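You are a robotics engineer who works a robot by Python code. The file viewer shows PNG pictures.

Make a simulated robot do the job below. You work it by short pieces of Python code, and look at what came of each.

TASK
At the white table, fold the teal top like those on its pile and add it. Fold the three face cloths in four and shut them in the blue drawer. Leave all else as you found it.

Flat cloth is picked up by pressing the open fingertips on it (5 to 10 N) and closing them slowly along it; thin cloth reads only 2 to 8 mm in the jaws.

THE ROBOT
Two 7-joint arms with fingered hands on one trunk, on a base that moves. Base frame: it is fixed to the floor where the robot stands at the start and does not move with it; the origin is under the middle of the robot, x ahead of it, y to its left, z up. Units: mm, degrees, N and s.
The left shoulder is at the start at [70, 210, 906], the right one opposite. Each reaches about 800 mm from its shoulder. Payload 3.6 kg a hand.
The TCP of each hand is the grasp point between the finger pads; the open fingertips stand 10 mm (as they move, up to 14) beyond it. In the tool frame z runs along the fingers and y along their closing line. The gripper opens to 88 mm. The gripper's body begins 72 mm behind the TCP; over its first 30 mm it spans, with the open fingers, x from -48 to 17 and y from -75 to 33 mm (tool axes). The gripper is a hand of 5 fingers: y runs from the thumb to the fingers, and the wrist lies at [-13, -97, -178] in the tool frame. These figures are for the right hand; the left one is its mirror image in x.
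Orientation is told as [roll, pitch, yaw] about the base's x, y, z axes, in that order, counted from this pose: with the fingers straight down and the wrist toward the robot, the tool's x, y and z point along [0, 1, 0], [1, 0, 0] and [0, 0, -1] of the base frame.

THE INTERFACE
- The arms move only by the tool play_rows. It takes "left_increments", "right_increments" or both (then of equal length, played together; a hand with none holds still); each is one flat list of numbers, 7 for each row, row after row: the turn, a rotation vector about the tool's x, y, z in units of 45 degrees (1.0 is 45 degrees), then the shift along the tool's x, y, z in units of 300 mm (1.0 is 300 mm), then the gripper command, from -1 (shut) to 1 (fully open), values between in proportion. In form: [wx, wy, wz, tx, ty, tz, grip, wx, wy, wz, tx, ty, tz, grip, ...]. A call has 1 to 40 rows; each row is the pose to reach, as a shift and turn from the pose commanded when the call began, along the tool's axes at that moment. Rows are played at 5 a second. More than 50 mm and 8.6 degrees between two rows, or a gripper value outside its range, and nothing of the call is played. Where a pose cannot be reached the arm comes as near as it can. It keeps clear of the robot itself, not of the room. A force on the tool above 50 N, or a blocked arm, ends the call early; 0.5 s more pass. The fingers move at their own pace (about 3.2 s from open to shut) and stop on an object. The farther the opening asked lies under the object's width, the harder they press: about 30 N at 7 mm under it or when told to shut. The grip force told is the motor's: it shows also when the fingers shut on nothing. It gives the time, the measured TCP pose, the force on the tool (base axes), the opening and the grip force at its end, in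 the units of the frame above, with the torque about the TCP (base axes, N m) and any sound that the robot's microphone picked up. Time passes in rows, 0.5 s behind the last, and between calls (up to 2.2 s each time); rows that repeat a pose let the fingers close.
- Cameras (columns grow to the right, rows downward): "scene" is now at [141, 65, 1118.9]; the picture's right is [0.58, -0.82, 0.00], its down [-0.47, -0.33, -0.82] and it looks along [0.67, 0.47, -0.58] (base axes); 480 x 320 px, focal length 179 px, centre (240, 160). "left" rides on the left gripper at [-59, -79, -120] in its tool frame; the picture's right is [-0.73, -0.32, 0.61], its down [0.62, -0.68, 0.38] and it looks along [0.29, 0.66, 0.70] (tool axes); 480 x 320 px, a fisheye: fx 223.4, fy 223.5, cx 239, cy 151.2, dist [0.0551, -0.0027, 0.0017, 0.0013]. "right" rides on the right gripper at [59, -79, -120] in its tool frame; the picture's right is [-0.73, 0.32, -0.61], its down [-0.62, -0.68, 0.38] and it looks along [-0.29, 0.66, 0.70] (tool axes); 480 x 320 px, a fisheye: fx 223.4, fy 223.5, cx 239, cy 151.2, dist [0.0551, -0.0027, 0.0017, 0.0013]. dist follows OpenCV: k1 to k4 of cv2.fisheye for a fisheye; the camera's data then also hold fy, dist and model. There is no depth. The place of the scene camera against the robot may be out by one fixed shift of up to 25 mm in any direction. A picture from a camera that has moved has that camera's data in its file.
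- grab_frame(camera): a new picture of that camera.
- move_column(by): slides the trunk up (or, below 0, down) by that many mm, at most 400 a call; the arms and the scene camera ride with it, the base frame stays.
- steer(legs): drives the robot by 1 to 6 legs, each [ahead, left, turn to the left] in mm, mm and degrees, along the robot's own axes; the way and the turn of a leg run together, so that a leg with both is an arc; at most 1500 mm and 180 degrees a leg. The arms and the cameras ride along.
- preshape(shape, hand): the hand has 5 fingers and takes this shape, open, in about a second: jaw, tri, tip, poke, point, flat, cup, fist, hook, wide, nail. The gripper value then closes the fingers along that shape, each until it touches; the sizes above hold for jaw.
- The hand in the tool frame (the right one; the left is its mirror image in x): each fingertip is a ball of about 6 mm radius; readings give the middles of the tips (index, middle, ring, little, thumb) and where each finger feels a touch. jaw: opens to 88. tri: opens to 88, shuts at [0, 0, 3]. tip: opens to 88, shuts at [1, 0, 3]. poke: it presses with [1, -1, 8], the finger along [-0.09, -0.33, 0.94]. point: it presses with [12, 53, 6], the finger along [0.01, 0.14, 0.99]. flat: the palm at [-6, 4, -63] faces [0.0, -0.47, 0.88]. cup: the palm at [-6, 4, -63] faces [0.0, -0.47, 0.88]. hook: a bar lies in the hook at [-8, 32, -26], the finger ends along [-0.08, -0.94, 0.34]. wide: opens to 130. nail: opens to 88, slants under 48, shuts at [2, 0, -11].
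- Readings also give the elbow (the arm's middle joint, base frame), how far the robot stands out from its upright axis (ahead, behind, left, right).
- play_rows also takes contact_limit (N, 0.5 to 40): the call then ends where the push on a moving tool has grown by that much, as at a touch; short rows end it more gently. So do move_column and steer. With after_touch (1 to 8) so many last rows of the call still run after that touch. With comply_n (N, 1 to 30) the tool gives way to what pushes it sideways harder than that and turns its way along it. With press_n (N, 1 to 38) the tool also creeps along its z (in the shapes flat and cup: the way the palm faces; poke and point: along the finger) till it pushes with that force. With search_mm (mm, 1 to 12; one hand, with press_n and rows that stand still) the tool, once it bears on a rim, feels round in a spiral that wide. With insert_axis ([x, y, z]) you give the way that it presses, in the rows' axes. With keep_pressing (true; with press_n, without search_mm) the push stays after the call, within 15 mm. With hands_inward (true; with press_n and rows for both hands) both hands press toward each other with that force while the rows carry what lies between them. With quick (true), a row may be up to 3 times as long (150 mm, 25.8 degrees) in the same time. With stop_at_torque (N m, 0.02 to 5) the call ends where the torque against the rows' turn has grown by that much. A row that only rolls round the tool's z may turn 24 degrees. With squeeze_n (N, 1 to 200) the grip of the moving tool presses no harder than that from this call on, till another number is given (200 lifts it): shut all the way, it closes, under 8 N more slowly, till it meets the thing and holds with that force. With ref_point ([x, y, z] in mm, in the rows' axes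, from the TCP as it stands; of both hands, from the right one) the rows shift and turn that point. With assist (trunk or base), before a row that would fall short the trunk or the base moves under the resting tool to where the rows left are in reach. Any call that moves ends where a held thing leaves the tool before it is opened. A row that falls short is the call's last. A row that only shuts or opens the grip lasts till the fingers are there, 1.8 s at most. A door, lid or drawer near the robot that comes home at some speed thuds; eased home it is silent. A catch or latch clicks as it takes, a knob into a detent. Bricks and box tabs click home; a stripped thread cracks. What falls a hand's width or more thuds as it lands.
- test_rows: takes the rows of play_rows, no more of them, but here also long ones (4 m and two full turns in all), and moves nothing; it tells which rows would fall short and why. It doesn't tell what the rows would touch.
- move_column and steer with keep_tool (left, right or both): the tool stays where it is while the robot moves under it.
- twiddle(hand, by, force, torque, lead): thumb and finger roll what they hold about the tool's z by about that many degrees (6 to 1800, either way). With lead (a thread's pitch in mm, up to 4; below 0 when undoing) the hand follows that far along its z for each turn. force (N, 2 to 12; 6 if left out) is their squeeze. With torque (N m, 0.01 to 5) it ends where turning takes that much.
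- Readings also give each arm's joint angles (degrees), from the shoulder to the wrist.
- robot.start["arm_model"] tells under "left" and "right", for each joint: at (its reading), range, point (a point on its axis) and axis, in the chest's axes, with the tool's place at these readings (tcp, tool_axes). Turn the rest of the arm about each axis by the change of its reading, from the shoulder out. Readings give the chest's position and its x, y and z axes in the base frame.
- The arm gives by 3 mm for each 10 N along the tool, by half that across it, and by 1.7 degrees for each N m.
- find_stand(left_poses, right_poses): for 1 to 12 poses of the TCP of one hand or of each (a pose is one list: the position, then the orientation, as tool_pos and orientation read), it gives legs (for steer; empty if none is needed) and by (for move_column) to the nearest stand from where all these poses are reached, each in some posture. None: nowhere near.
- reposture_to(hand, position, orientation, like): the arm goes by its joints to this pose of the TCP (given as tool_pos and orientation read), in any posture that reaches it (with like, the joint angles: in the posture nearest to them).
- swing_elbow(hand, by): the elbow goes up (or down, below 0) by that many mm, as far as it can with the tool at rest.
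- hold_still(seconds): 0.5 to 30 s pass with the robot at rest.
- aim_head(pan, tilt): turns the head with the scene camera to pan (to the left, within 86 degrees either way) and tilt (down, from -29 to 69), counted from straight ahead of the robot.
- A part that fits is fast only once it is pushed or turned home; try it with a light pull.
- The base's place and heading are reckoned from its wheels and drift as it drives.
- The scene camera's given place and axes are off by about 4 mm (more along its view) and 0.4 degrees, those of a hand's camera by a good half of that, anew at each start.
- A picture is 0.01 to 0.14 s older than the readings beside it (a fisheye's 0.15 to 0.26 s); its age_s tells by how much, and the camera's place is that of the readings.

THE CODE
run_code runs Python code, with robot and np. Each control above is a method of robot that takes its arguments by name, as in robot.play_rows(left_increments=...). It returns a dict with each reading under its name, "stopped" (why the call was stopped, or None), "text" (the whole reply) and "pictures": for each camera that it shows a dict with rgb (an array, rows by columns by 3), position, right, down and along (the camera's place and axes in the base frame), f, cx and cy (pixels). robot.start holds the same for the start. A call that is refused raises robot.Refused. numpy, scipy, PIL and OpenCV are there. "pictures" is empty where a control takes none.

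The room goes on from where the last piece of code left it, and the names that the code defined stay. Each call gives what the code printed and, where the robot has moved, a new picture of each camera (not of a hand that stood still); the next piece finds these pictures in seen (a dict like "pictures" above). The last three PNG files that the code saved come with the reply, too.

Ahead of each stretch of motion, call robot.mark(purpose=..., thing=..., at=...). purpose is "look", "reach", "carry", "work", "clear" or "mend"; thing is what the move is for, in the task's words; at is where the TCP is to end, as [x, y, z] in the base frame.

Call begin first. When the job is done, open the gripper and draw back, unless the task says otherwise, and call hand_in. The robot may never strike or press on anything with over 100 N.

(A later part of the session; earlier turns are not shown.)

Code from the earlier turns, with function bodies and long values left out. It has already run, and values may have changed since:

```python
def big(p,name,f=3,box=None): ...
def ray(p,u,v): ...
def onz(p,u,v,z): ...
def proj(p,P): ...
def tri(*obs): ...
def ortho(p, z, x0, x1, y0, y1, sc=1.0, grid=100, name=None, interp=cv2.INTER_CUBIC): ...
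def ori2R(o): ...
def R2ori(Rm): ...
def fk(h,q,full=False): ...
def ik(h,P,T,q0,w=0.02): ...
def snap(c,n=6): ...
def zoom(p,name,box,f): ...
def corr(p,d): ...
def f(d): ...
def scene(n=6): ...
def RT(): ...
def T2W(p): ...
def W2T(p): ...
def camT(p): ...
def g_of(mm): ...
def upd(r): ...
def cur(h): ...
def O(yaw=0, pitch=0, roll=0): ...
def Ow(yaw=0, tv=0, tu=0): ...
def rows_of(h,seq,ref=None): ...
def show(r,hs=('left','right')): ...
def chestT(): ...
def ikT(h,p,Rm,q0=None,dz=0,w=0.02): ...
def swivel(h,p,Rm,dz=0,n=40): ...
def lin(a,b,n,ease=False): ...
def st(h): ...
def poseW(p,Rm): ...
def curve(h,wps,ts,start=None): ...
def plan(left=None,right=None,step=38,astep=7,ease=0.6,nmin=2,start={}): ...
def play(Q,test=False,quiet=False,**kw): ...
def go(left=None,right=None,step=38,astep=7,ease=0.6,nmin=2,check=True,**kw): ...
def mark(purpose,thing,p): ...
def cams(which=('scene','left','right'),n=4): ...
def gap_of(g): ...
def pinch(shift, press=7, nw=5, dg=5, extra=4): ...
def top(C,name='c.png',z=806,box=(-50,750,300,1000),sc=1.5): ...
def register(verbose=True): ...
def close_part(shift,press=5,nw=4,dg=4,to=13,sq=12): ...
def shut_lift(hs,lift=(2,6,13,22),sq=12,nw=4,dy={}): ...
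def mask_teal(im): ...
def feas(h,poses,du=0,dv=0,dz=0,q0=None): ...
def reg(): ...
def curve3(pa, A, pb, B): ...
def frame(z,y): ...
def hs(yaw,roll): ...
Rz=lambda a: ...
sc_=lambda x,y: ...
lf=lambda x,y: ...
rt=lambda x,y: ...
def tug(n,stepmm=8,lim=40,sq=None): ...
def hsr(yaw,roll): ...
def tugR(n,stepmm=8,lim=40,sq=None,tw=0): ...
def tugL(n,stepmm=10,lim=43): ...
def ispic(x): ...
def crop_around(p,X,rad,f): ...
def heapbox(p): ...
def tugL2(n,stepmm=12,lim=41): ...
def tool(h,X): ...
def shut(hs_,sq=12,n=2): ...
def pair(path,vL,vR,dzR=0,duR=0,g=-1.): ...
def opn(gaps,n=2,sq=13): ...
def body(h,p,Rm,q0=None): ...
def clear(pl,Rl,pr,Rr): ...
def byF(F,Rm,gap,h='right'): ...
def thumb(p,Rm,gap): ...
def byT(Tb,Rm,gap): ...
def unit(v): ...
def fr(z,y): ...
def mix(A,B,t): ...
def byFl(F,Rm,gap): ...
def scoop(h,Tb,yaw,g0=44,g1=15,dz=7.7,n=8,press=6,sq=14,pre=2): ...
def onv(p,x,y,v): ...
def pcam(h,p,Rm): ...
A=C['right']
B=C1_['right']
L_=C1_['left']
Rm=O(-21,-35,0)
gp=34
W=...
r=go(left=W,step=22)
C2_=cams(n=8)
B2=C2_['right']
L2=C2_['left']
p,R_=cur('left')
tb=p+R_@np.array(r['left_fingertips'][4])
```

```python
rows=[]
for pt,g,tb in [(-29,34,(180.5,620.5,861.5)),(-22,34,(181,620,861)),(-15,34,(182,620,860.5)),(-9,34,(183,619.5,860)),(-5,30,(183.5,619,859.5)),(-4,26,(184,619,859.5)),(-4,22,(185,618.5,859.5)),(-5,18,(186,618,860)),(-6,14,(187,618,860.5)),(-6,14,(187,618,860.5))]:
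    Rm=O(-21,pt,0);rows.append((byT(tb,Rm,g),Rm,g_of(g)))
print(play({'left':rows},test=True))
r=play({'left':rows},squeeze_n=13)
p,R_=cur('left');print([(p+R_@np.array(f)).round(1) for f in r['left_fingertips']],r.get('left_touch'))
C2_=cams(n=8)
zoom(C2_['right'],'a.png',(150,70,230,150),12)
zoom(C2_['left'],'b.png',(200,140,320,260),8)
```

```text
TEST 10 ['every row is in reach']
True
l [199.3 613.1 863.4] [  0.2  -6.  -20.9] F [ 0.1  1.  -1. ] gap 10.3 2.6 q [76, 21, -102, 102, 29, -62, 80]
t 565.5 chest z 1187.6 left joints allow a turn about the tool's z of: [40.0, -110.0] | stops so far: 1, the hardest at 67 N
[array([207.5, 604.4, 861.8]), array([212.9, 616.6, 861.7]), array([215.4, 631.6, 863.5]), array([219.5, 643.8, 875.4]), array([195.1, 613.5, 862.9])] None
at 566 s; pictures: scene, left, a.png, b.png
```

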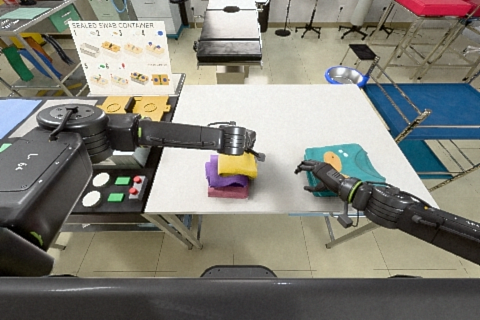

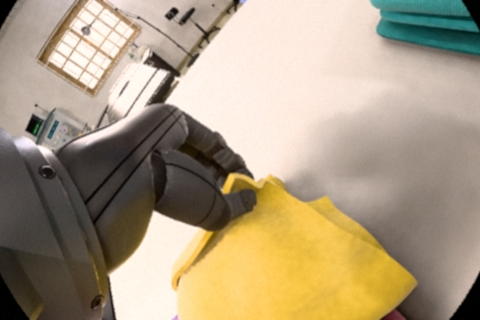

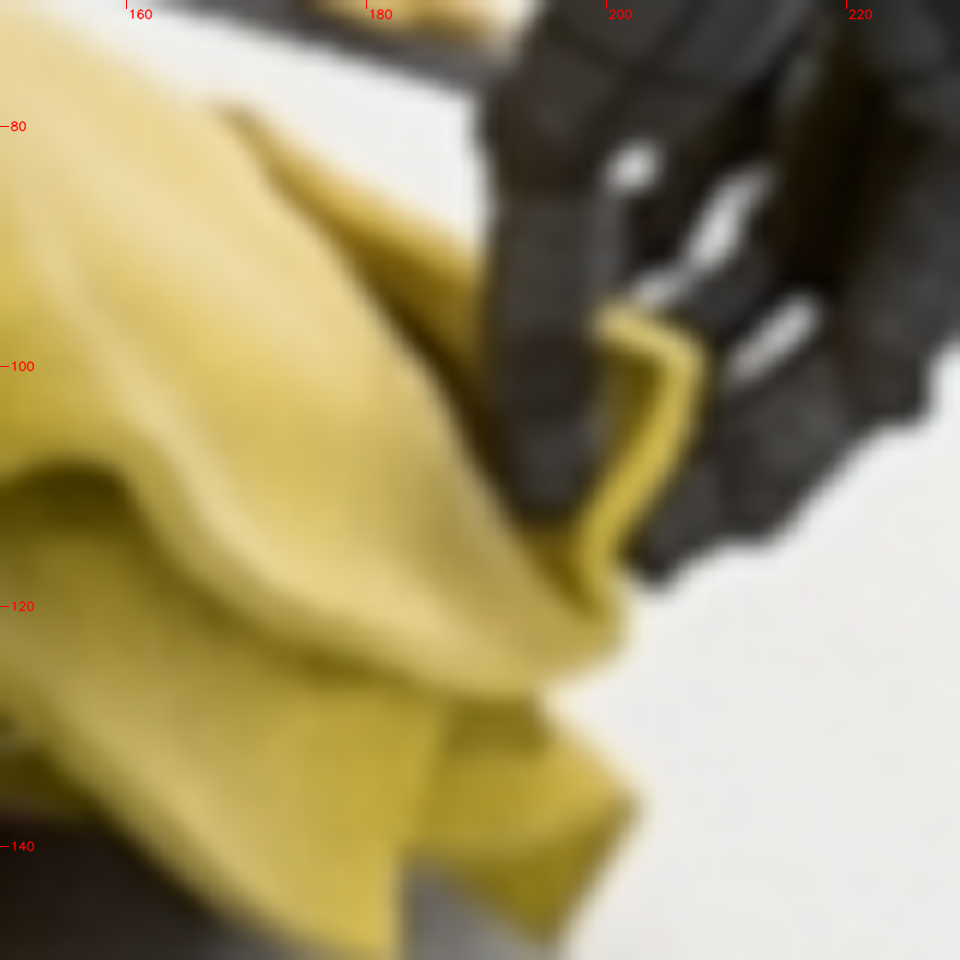

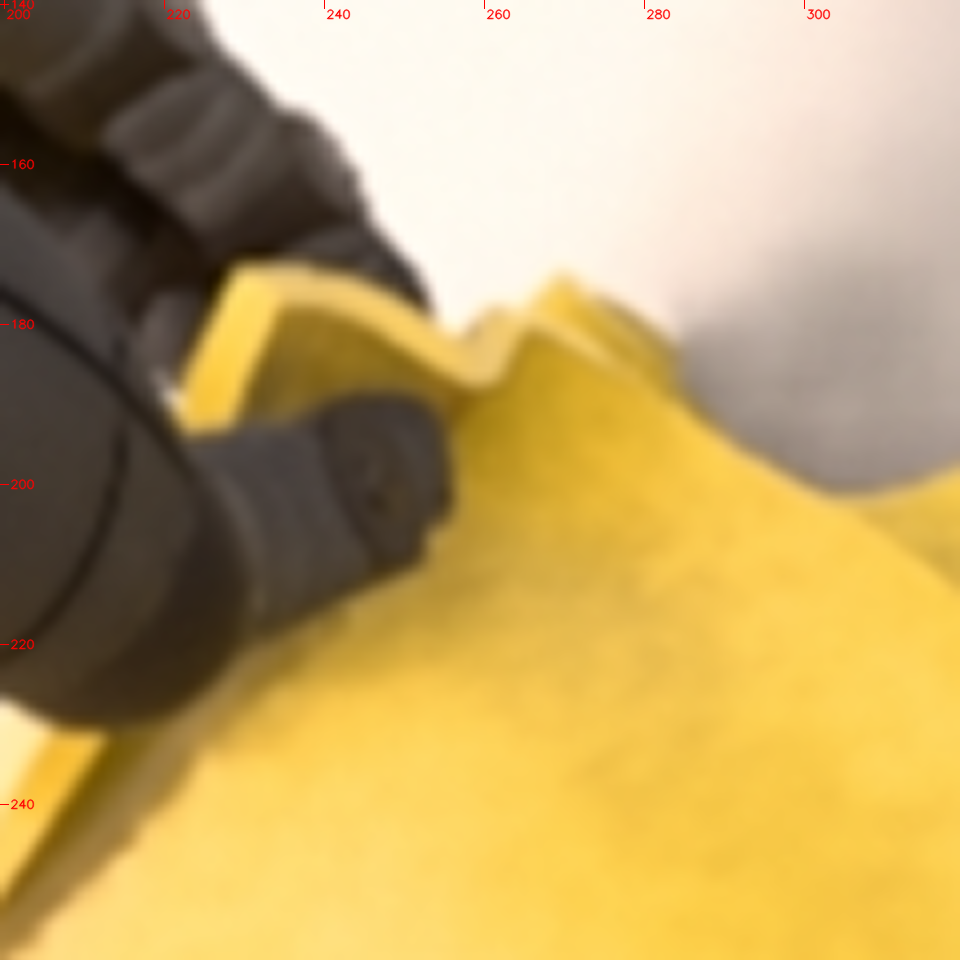

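```python
r=shut(['left'],sq=13,n=1)
W=[((212,618,890),O(-25,-2,0),-1),((226,655,945),O(-42,0,0),-1),((230,720,972),O(-62,-4,0),-1),((226,778,955),O(-80,-10,0),-1)]
print(feas('left',[w[:2] for w in W]))
mark('mend','yellow face cloth',W[-1][0])
r=go(left=W,step=24,squeeze_n=13)
C3_=cams(n=8)
zoom(C3_['right'],'a.png',(60,0,260,170),6)
zoom(C3_['scene'],'b.png',(160,100,280,210),9)
```

```text
left 6.1 12.9 [[-4.8, 8.7, 3.1], [8.2, 7.0, 2.2], [23.1, 4.9, 0.7], [36.3, 5.6, -9.5], [-0.3, -4.4, 0.9]]
[(0, 0, 99, 22), (0, 0, 98, 31), (0, 0, 96, 33), (0, 0, 87, 23)]
TEST 11 ['every row is in reach']
l [225.9 778.5 955.3] [ -0.1 -10.2 -80. ] F [-0.7 -0.1 -0.1] gap 5.9 13.0 q [79, 48, -87, 88, 120, -52, -55]
t 569.6 chest z 1187.0 left joints allow a turn about the tool's z of: [50.0, -30.0] | stops so far: 1, the hardest at 67 N
at 570 s; pictures: scene, left, a.png, b.png
```

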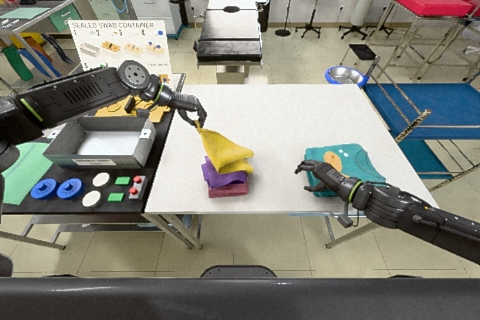

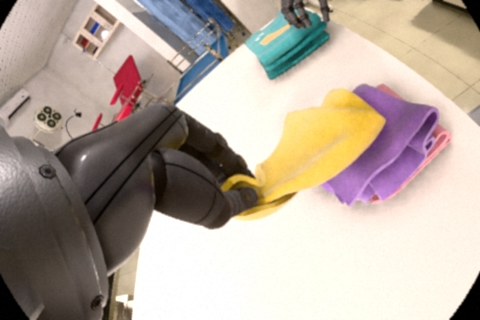

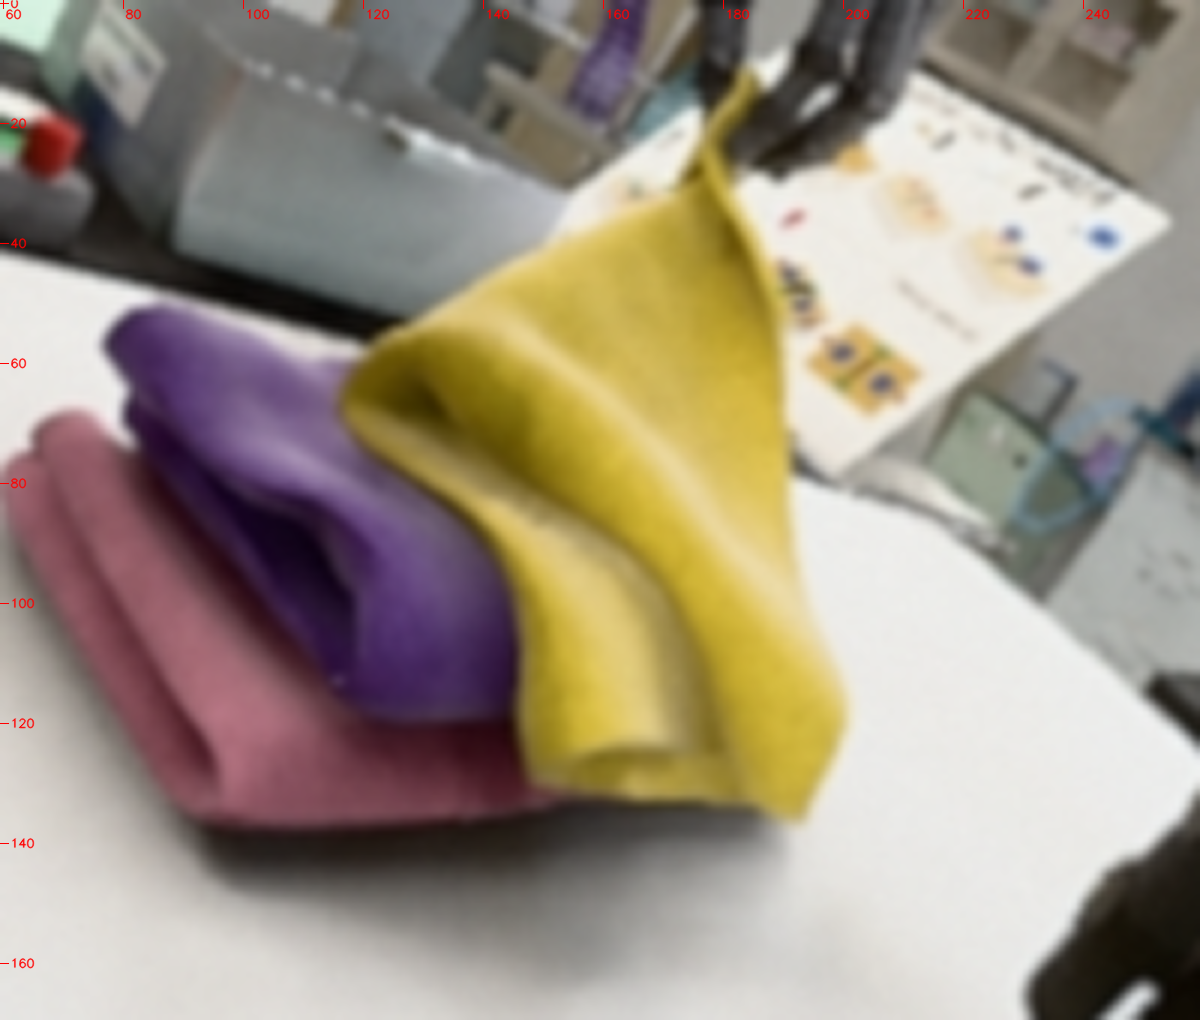

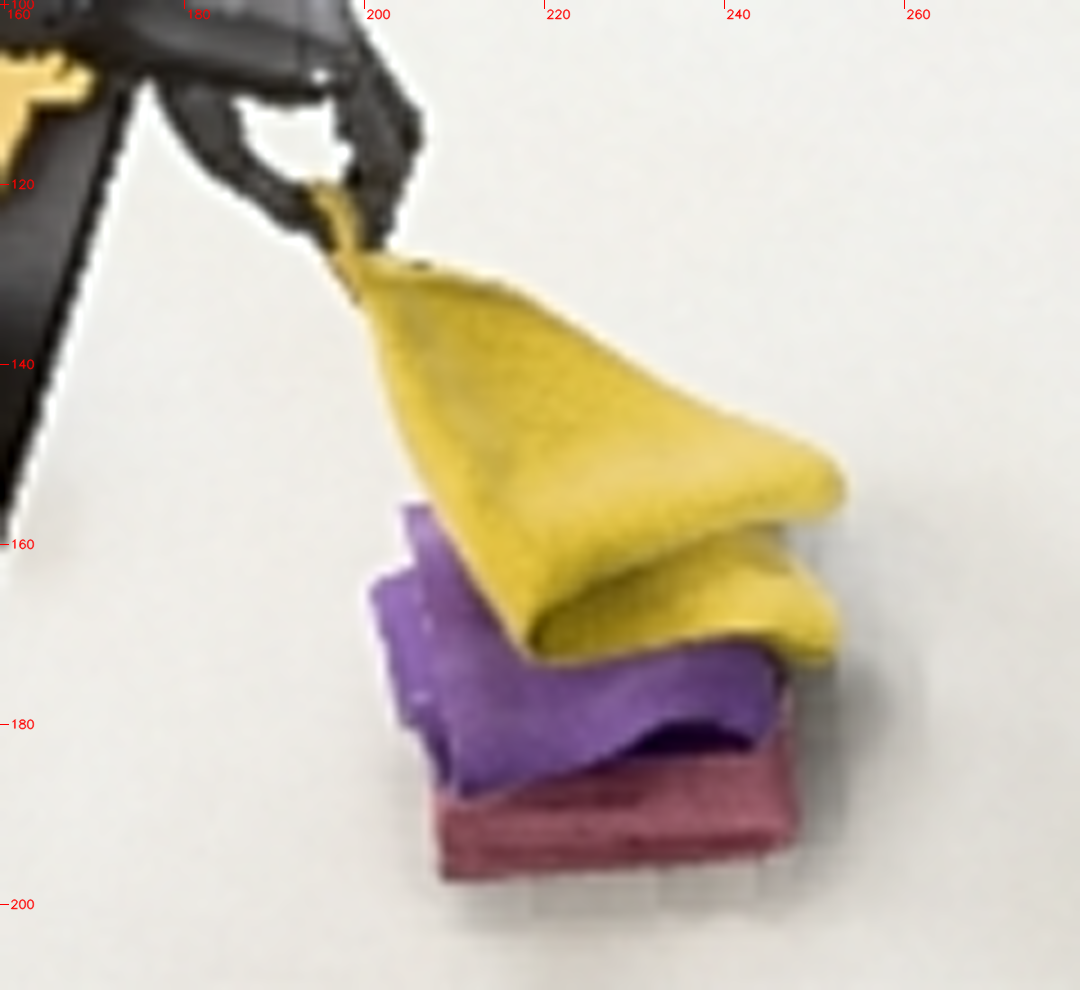

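```python
B3=C3_['right'];S3=C3_['scene'];L3=C3_['left']
zoom(B3,'a.png',(135,85,215,150),13)
zoom(L3,'b.png',(240,70,460,240),5)
print('fold end',tri((B3,199,119),(S3,252.5,153)))
print('bottom tube',tri((B3,149,129),(S3,251,172)))
print('kink',tri((B3,117,67),(S3,219,171)))
for z in (805,815,825): print(z,onz(B3,192,136,z))
print('pink near right',tri((B3,92,136),(S3,247.5,193)),'pink near left',onz(S3,208.5,197,803))
```

```text
fold end (array([192.1, 596.6, 856.4]), [1.3, 1.3])
bottom tube (array([125.5, 604.4, 829.6]), [2.9, 2.9])
kink (array([110.9, 710.3, 859.6]), [2.2, 2.2])
805 [241.5 622.1 805. ]
815 [222.2 609.5 815. ]
825 [203.  596.8 825. ]
pink near right (array([ 57.5, 616. , 808.8]), [1.9, 1.9]) pink near left [ 46.7 745.  803. ]
at 570 s; pictures: a.png, b.png
```

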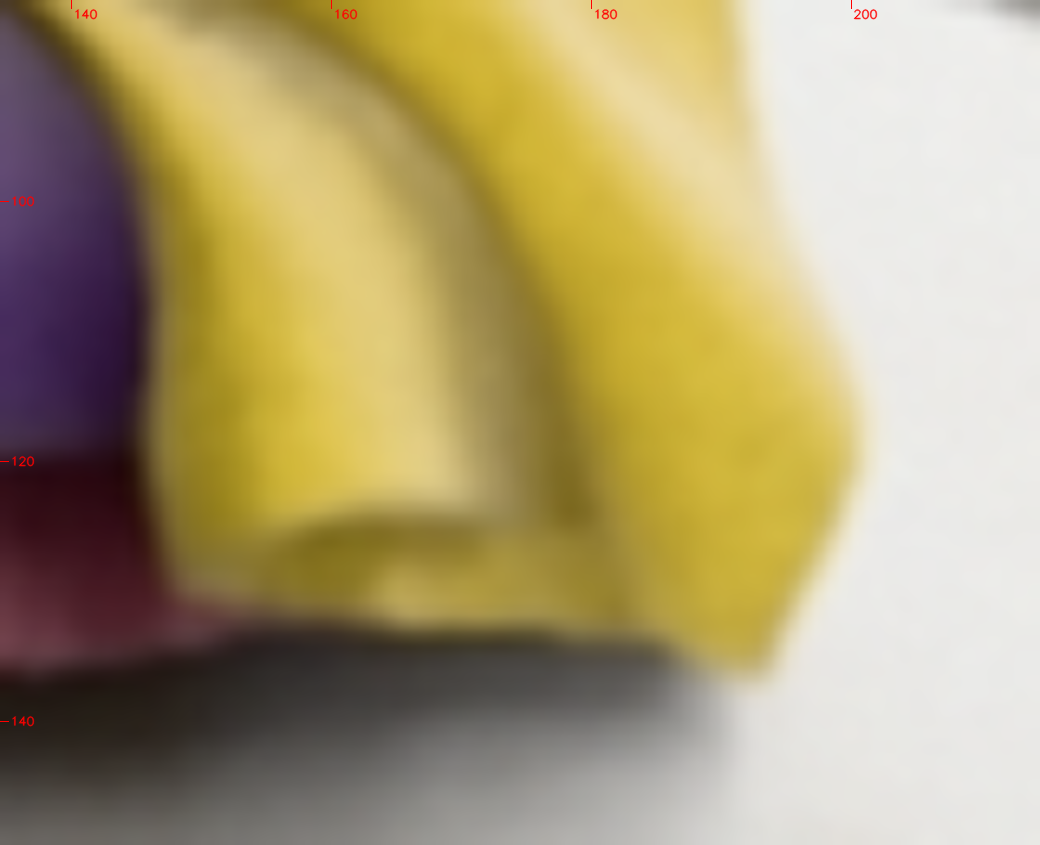

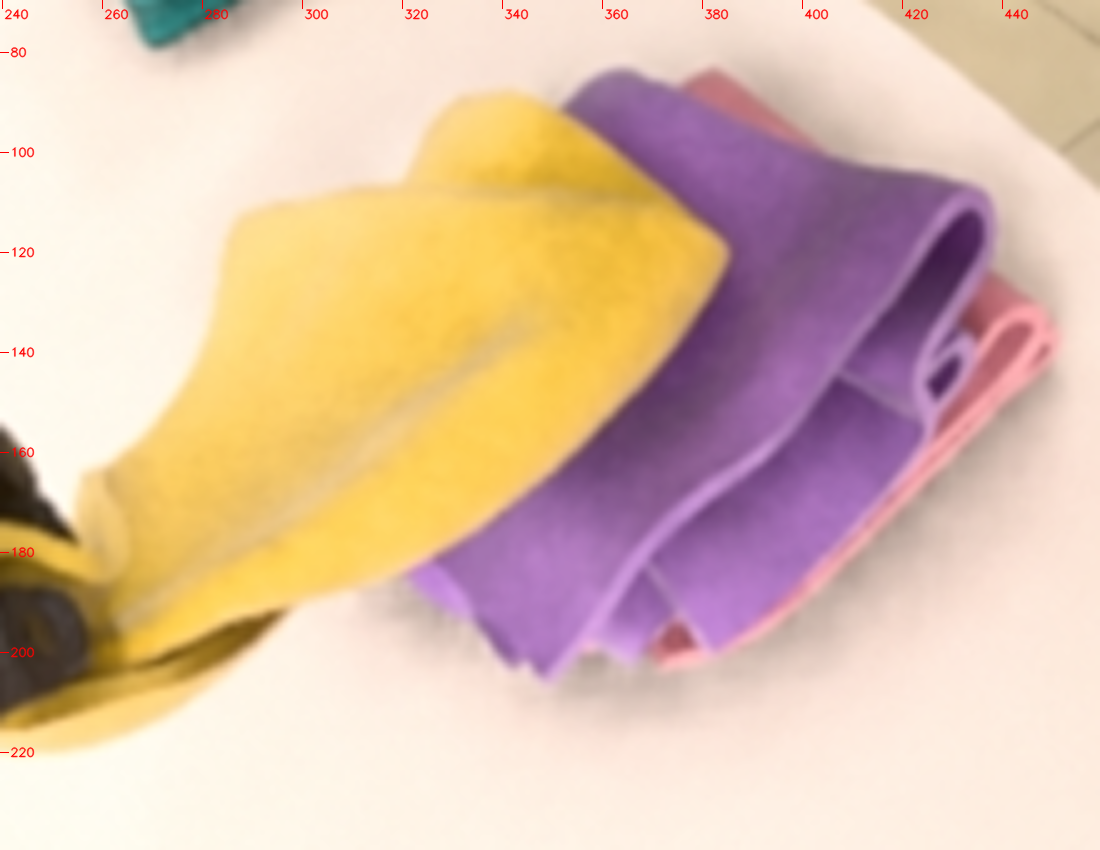

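```python
eB=[(199.7,118),(198.5,112),(195.5,104),(192.5,95),(190.8,85),(190,72),(189.5,58),(187,45)]
eL=[(289,111),(285.5,116),(284,125),(282.5,134),(279.5,143),(274,152),(267,159),(261,163)]
eS=[(253,153),(251.5,150.5),(246,148),(240,145.5),(233,142),(226,138),(218,133),(210,130)]
for (X,e),(Y,e2) in zip(curve3(B3,eB,L3,eL),curve3(B3,eB,S3,eS)): print(X,e,Y,e2)
for yaw,pt in ((0,30),(15,30),(30,30),(15,40)):
    Rm=O(yaw,pt,0);p=byF((200,606,848),Rm,30)
    print(yaw,pt,p.round(),feas('right',[(p+[30,-20,50],Rm),(p,Rm),((205,700,980),O(50,10,0)),((205,780,940),O(80,10,0)),((205,835,830),O(90,25,0))]),clear(*cur('left'),p,Rm)[:2])
```

```text
[201.  601.2 855.7] 0.0 [197.7 599.  857. ] 0.0
[201.4 609.1 861. ] 0.0 [185.5 597.9 867.1] 0.0
[213.1 630.6 862.5] 0.0 [215.  632.1 861.9] 0.0
[213.8 645.9 869.8] 0.0 [224.9 654.8 866.1] 0.0
[206.2 653.4 882.5] 0.0 [229.5 673.4 875.6] 0.0
[234.9 695.8 890.7] 0.0 [222.4 684.2 893.7] 0.0
[234.5 714.9 909.4] 0.4 [210.8 691.1 914. ] 0.0
[225.9 730.2 925.9] 1.4 [225.5 728.4 927. ] 0.0
0 30 [184. 608. 861.] [(0, 0, 82, 2), (0, 0, 85, 5), (0, 0, 89, 16), (0, 0, 66, 17), (17, 5, 33, 2)] (66, (3, 11))
15 30 [184. 604. 861.] [(0, 0, 81, 2), (0, 0, 85, 5), (0, 0, 89, 14), (0, 0, 66, 15), (17, 5, 33, 2)] (81, (3, 11))
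30 30 [185. 600. 861.] [(0, 0, 80, 2), (0, 0, 84, 5), (0, 0, 89, 12), (0, 0, 66, 14), (17, 5, 33, 2)] (94, (0, 6))
15 40 [186. 604. 863.] [(0, 0, 67, 2), (0, 0, 72, 7), (0, 0, 89, 22), (0, 0, 66, 21), (17, 5, 33, 2)] (62, (3, 11))
at 570 s; pictures: none, as the robot has not moved
```

```python
Rm=O(-12,40,0);gp=30
W=[(np.array([150,495,925.]),O(18,-3,4),g_of(36)),(np.array([222,565,915.]),O(-2,26,0),g_of(32)),(byF((232,608,860),Rm,gp),Rm,g_of(gp))]
pin=byF((203,616,851),Rm,gp)
print([w[0].round() for w in W],pin,feas('right',[w[:2] for w in W]+[(pin,Rm)]),[clear(*cur('left'),w[0],w[1])[:2] for w in W],clear(*cur('left'),pin,Rm)[:2])
Q=plan(right=W,step=30);print(play(Q,test=True))
```

```text
[array([150., 495., 925.]), array([222., 565., 915.]), array([219., 613., 875.])] [189.9 620.8 866.5] [(0, 0, 127, 6), (0, 0, 86, 2), (0, 0, 64, 2), (0, 0, 73, 3)] [(230, (0, 3)), (101, (3, 11)), (54, (3, 11))] (45, (3, 11))
TEST 13 ['every row is in reach']
True
at 570 s; pictures: scene
```

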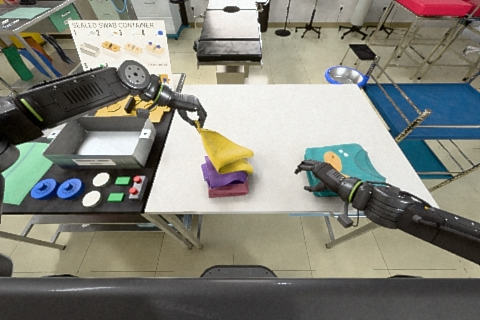

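```python
mark('mend','yellow face cloth',W[-1][0])
r=play(Q)
p,R_=cur('right');print([(p+R_@np.array(f)).round(1) for f in r['right_fingertips']])
C4_=cams(n=8)
zoom(C4_['right'],'a.png',(80,120,320,320),5)
zoom(C4_['scene'],'b.png',(190,110,290,200),10)
zoom(C4_['left'],'c.png',(220,60,400,200),6)
```

```text
r [217.8 613.7 874.6] [ -0.2  40.4 -12. ] F [ 2.  -0.5 -2. ] gap 29.9 0.0 q [83, 15, -100, 66, 92, -78, 63]
t 573.0 chest z 1187.0 right joints allow a turn about the tool's z of: [30.0, -80.0] | stops so far: 1, the hardest at 67 N
[array([231.3, 615.4, 857.9]), array([229.5, 602.1, 858.8]), array([229.6, 588.5, 860. ]), array([235. , 573.5, 866.7]), array([199.1, 618. , 887.2])]
at 573 s; pictures: scene, right, a.png, b.png, c.png
```

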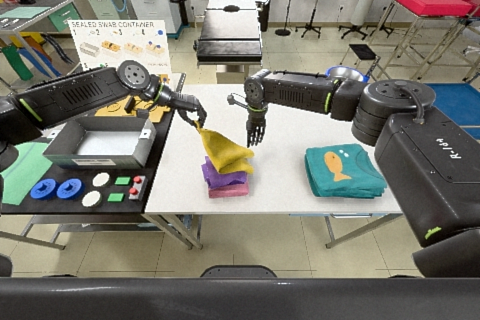

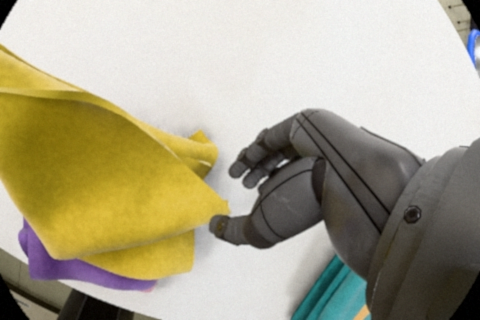

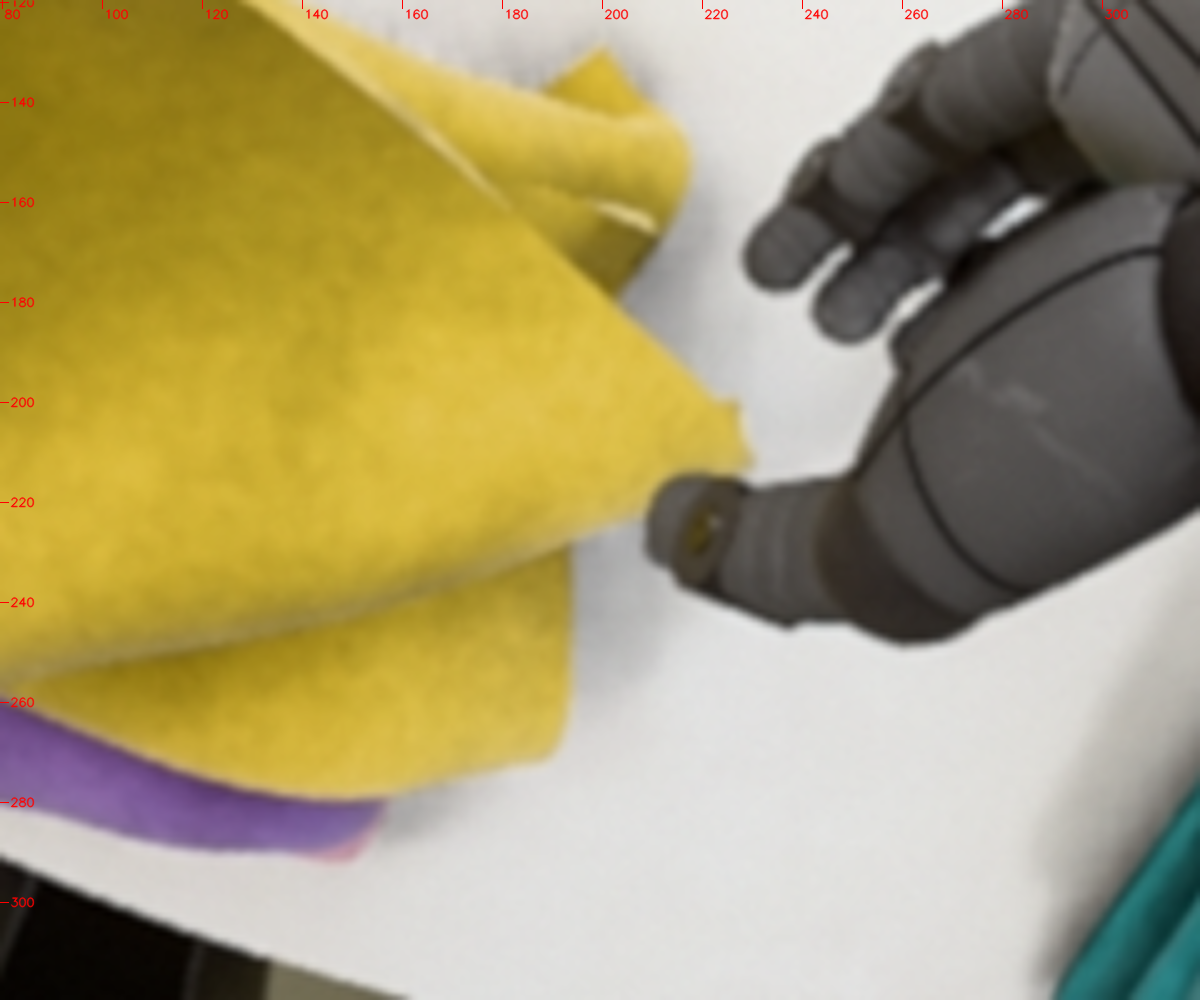

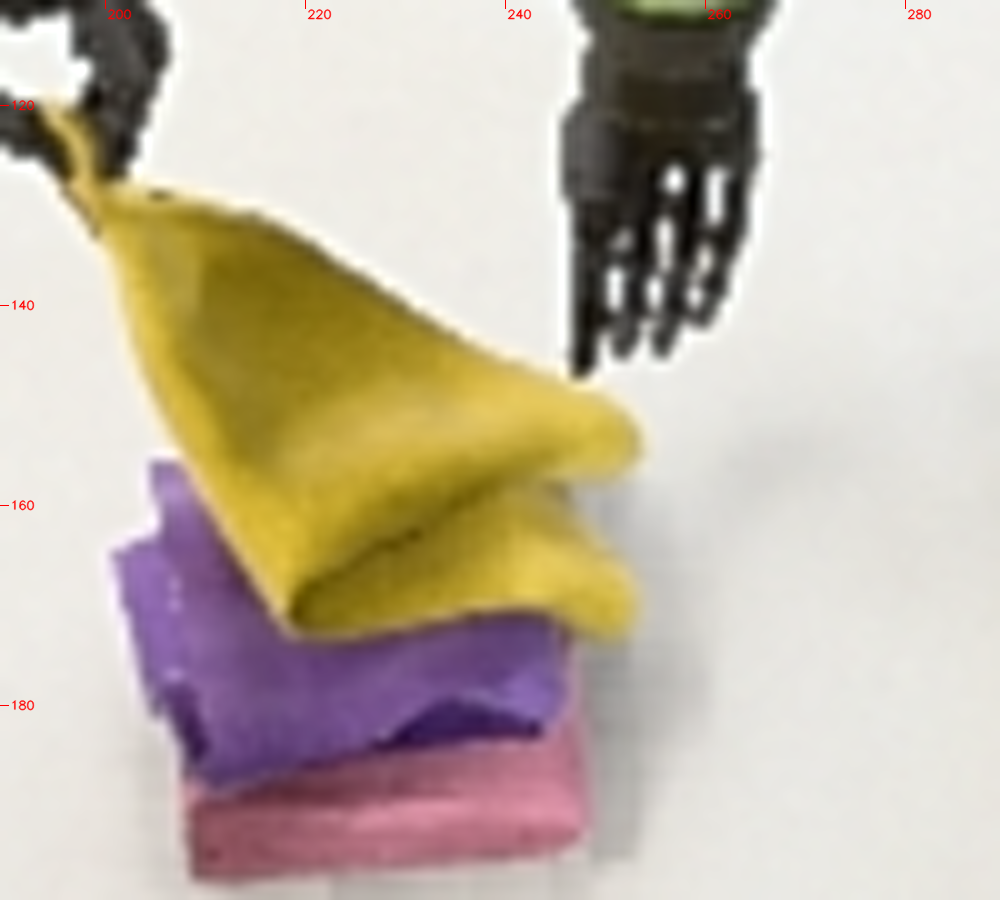

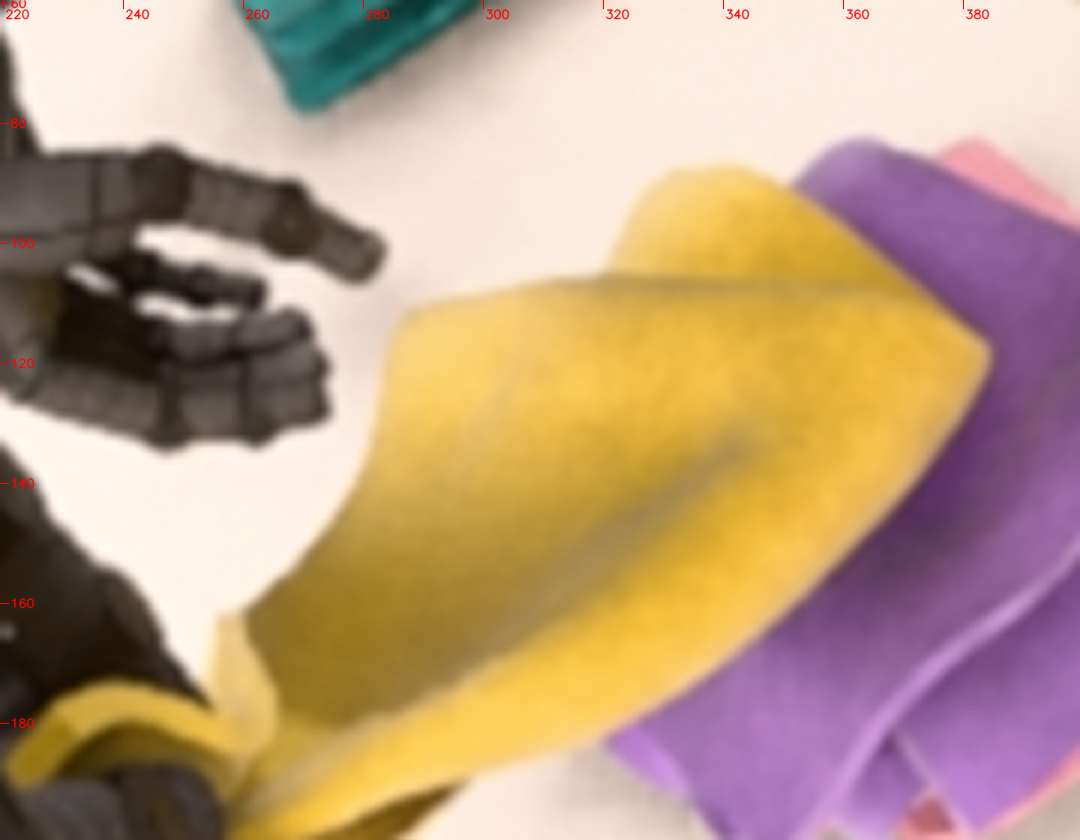

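```python
B4=C4_['right'];L4=C4_['left']
e4=[(229,212),(226,205),(221,199),(212,189),(203,180),(192,170),(182,162),(170,151),(158,141),(145,131)]
eL=[(289,111),(285.5,114),(284,125),(282.5,134),(279.5,143),(274,152),(267,159),(261,163)]
for (X,e),(Y,e2) in zip(curve3(B4,e4,B3,eB),curve3(B4,e4,L4,eL)): print(X,e,Y,e2)
print('C2',tri((B4,226.5,200),(B3,192,136.5)))
for z in (820,835,850): print(z,onz(B4,210,165,z),onz(B4,216,150,z),onz(B4,203,180,z))
print('C0',onz(B4,200,130,802))
```

```text
[199.7 600.2 856.3] 0.1 [199.6 599.8 854.6] 0.5
[204.  605.2 855.9] 0.0 [204.6 606.1 858.3] 0.0
[207.3 611.9 857.8] 0.0 [207.7 612.4 859.1] 0.1
[211.9 622.5 859.6] 0.0 [211.9 622.5 859.1] 0.1
[215.6 632.2 861.5] 0.0 [215.2 631.9 860.3] 0.1
[219.2 643.3 864.5] 0.1 [218.8 642.9 861.9] 0.0
[221.7 652.2 867. ] 0.1 [221.4 652.2 865. ] 0.1
[225.3 663.2 871.9] 0.1 [225.  663.  868.6] 0.1
[228.2 672.8 876.6] 0.1 [227.9 672.9 874. ] 0.0
[230.8 682.1 882.2] 0.1 [230.5 682.5 879.6] 0.1
C2 (array([200.5, 595.2, 825.5]), [0.4, 0.4])
820 [222.3 623.8 820. ] [237.  625.4 820. ] [207. 623. 820.]
835 [224.3 627.1 835. ] [237.8 628.6 835. ] [210.1 626.3 835. ]
850 [226.2 630.4 850. ] [238.7 631.8 850. ] [213.2 629.7 850. ]
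C0 [245.9 644.9 802. ]
at 573 s; pictures: none, as the robot has not moved
```

```python
rows=[]
for yw,pt,g,F in [(-15,40,30,(224,607,852)),(-18,40,30,(214,609,848)),(-20,40,30,(206,611.5,847)),(-20,40,30,(201,613,848)),(-20,40,26,(200,613.5,850)),(-20,38,22,(199,614,852)),(-20,36,18,(198,614,854)),(-20,34,14,(198,614,856)),(-20,34,14,(198,614,856))]:
    Rm=O(yw,pt,0);rows.append((byF(F,Rm,g),Rm,g_of(g)))
ok=play({'right':rows},test=True)
if ok:
    r=play({'right':rows},squeeze_n=13)
    p,R_=cur('right');print([(p+R_@np.array(f)).round(1) for f in r['right_fingertips']],r.get('right_touch'))
    C5_=cams(n=8)
    zoom(C5_['right'],'a.png',(160,120,300,270),7)
    zoom(C5_['left'],'c.png',(240,70,340,170),10)
```

```text
TEST 9 ['every row is in reach']
r [191.  618.  865.5] [ -0.1  33.9 -20. ] F [ 1.6 -0.3 -2.1] gap 9.9 1.7 q [90, 18, -111, 82, 89, -68, 85]
t 576.8 chest z 1185.9 right joints allow a turn about the tool's z of: [40.0, -110.0] | stops so far: 1, the hardest at 67 N
[array([199.3, 620.5, 858.9]), array([193.1, 607.4, 857.9]), array([187.5, 594.4, 862.2]), array([190.2, 580.8, 870.1]), array([184.4, 619.5, 868.4])] None
at 577 s; pictures: scene, right, a.png, c.png
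```

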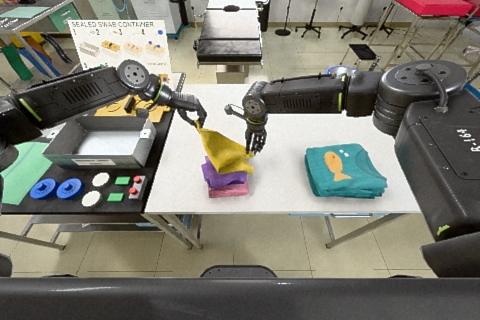

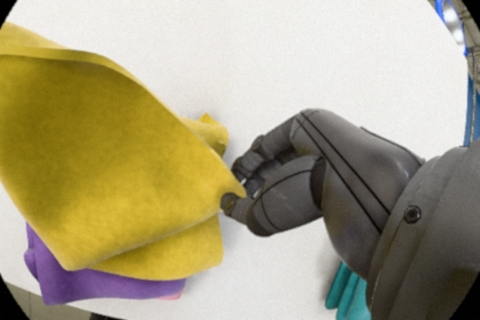

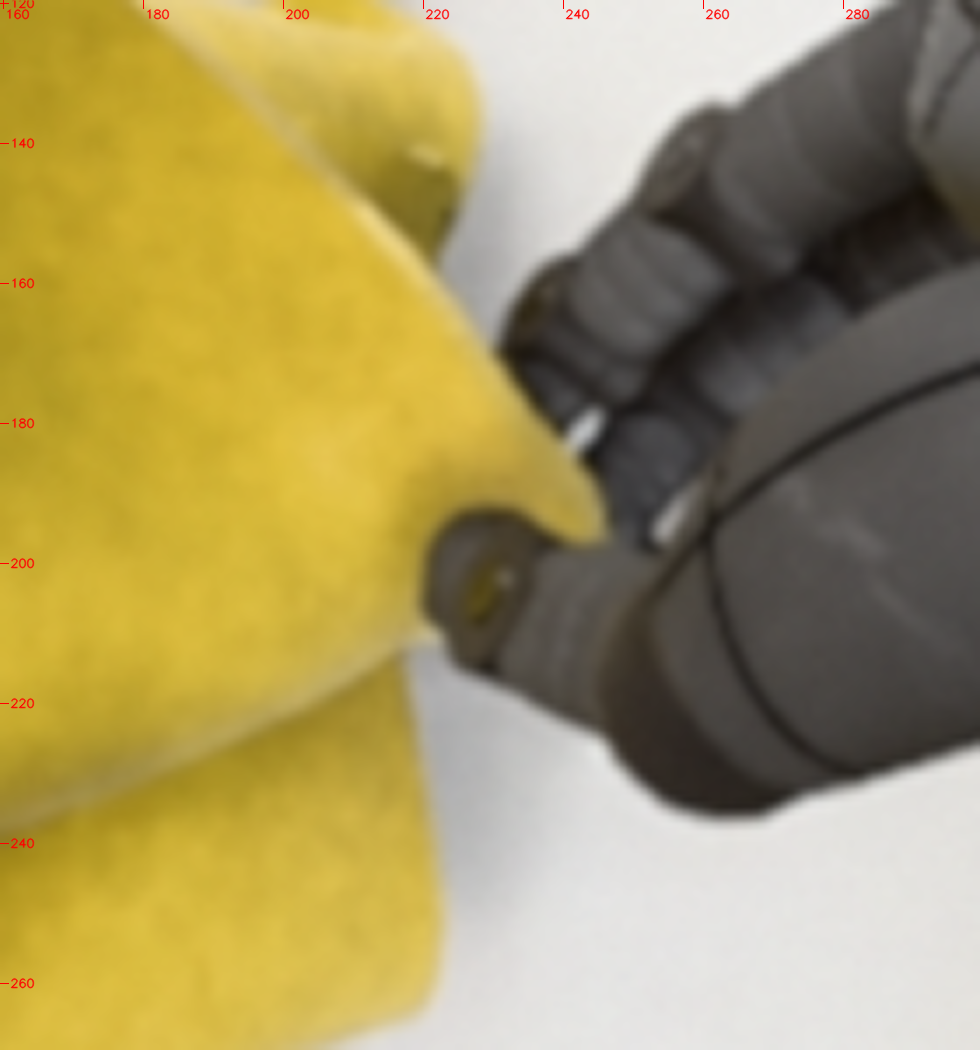

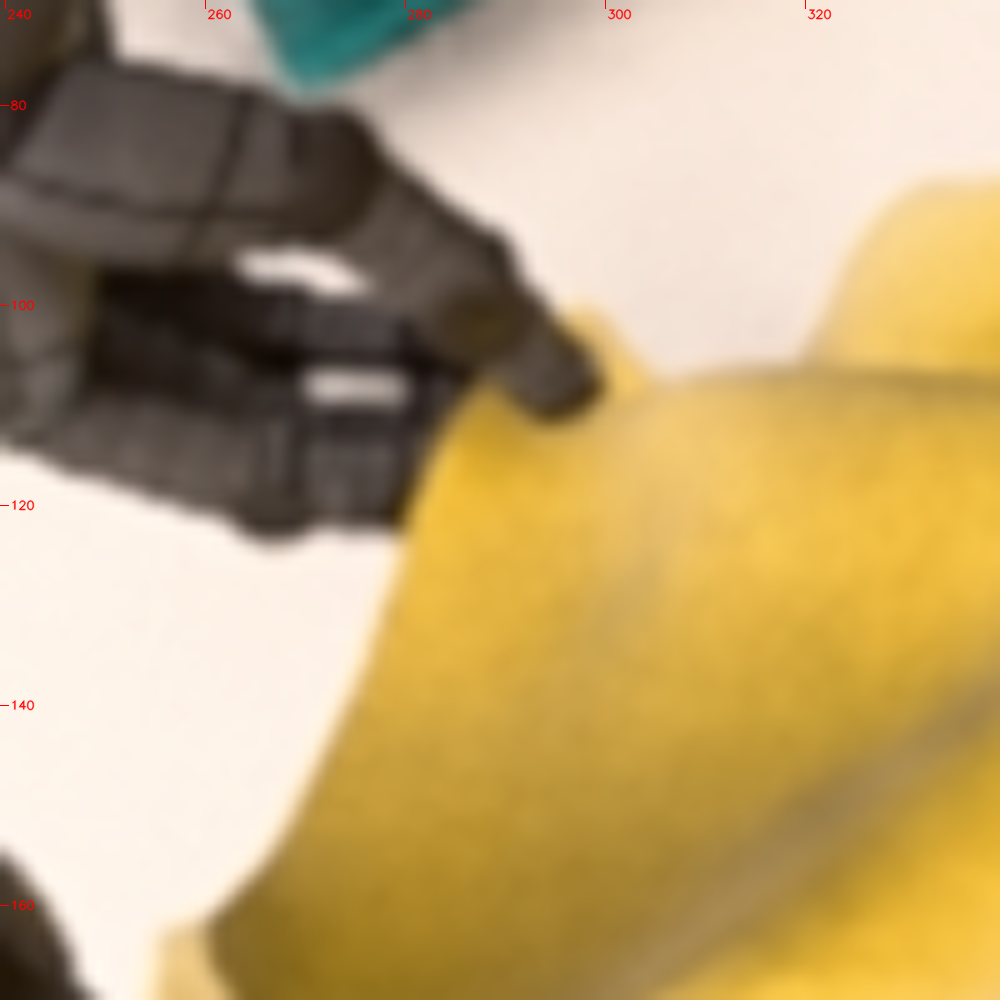

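```python
WR=[((192,622,895),O(-14,30,0),-1),((192,645,945),O(10,20,0),-1),((192,690,975),O(42,10,0),-1),((192,730,975),O(66,6,0),-1)]
WL=[((226,780,953),O(-80,-10,0),-1),((226,800,935),O(-85,-13,0),-1),((226,825,905),O(-92,-17,0),-1),((226,842,875),O(-98,-22,0),-1)]
print(feas('right',[w[:2] for w in WR]),feas('left',[w[:2] for w in WL]),[clear(a[0],a[1],b[0],b[1])[:2] for a,b in zip(WL,WR)])
r=shut(['right'],sq=13,n=1)
mark('mend','yellow face cloth',WR[-1][0])
r=go(left=WL,right=WR,step=22,squeeze_n=13)
C6_=cams(n=8)
zoom(C6_['scene'],'a.png',(160,100,280,210),9)
zoom(C6_['right'],'b.png',(40,80,320,320),4)
zoom(C6_['left'],'c.png',(200,40,460,300),4)
```

```text
[(0, 0, 85, 11), (0, 0, 93, 14), (0, 0, 95, 25), (0, 0, 88, 30)] [(0, 0, 87, 29), (0, 0, 82, 24), (0, 0, 70, 14), (0, 0, 56, 3)] [(47, (3, 11)), (93, (3, 3)), (76, (3, 0)), (65, (3, 0))]
right 6.1 13.0 [[5.1, 7.8, 2.6], [-9.1, 6.7, 2.3], [-23.0, 4.7, -0.1], [-36.2, 7.0, -10.6], [0.9, -5.3, 0.7]]
TEST 15 ['every row is in reach']
l [226.2 841.4 874.9] [  0.2 -21.8 -98.1] F [-2.  -1.2  1.5] gap 5.9 13.7 q [64, 41, -76, 57, 136, -77, -98]
r [191.9 729.8 975. ] [ 0.1  5.6 65.8] F [ 0.5  0.  -1.3] gap 3.1 12.8 q [95, 16, -101, 90, 90, -50, 10]
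t 582.1 chest z 1186.4 left joints allow a turn about the tool's z of: [10.0, -60.0] | right joints allow a turn about the tool's z of: [110.0, -60.0] | stops so far: 1, the hardest at 67 N
at 582 s; pictures: scene, right, left, a.png, b.png, c.png
```

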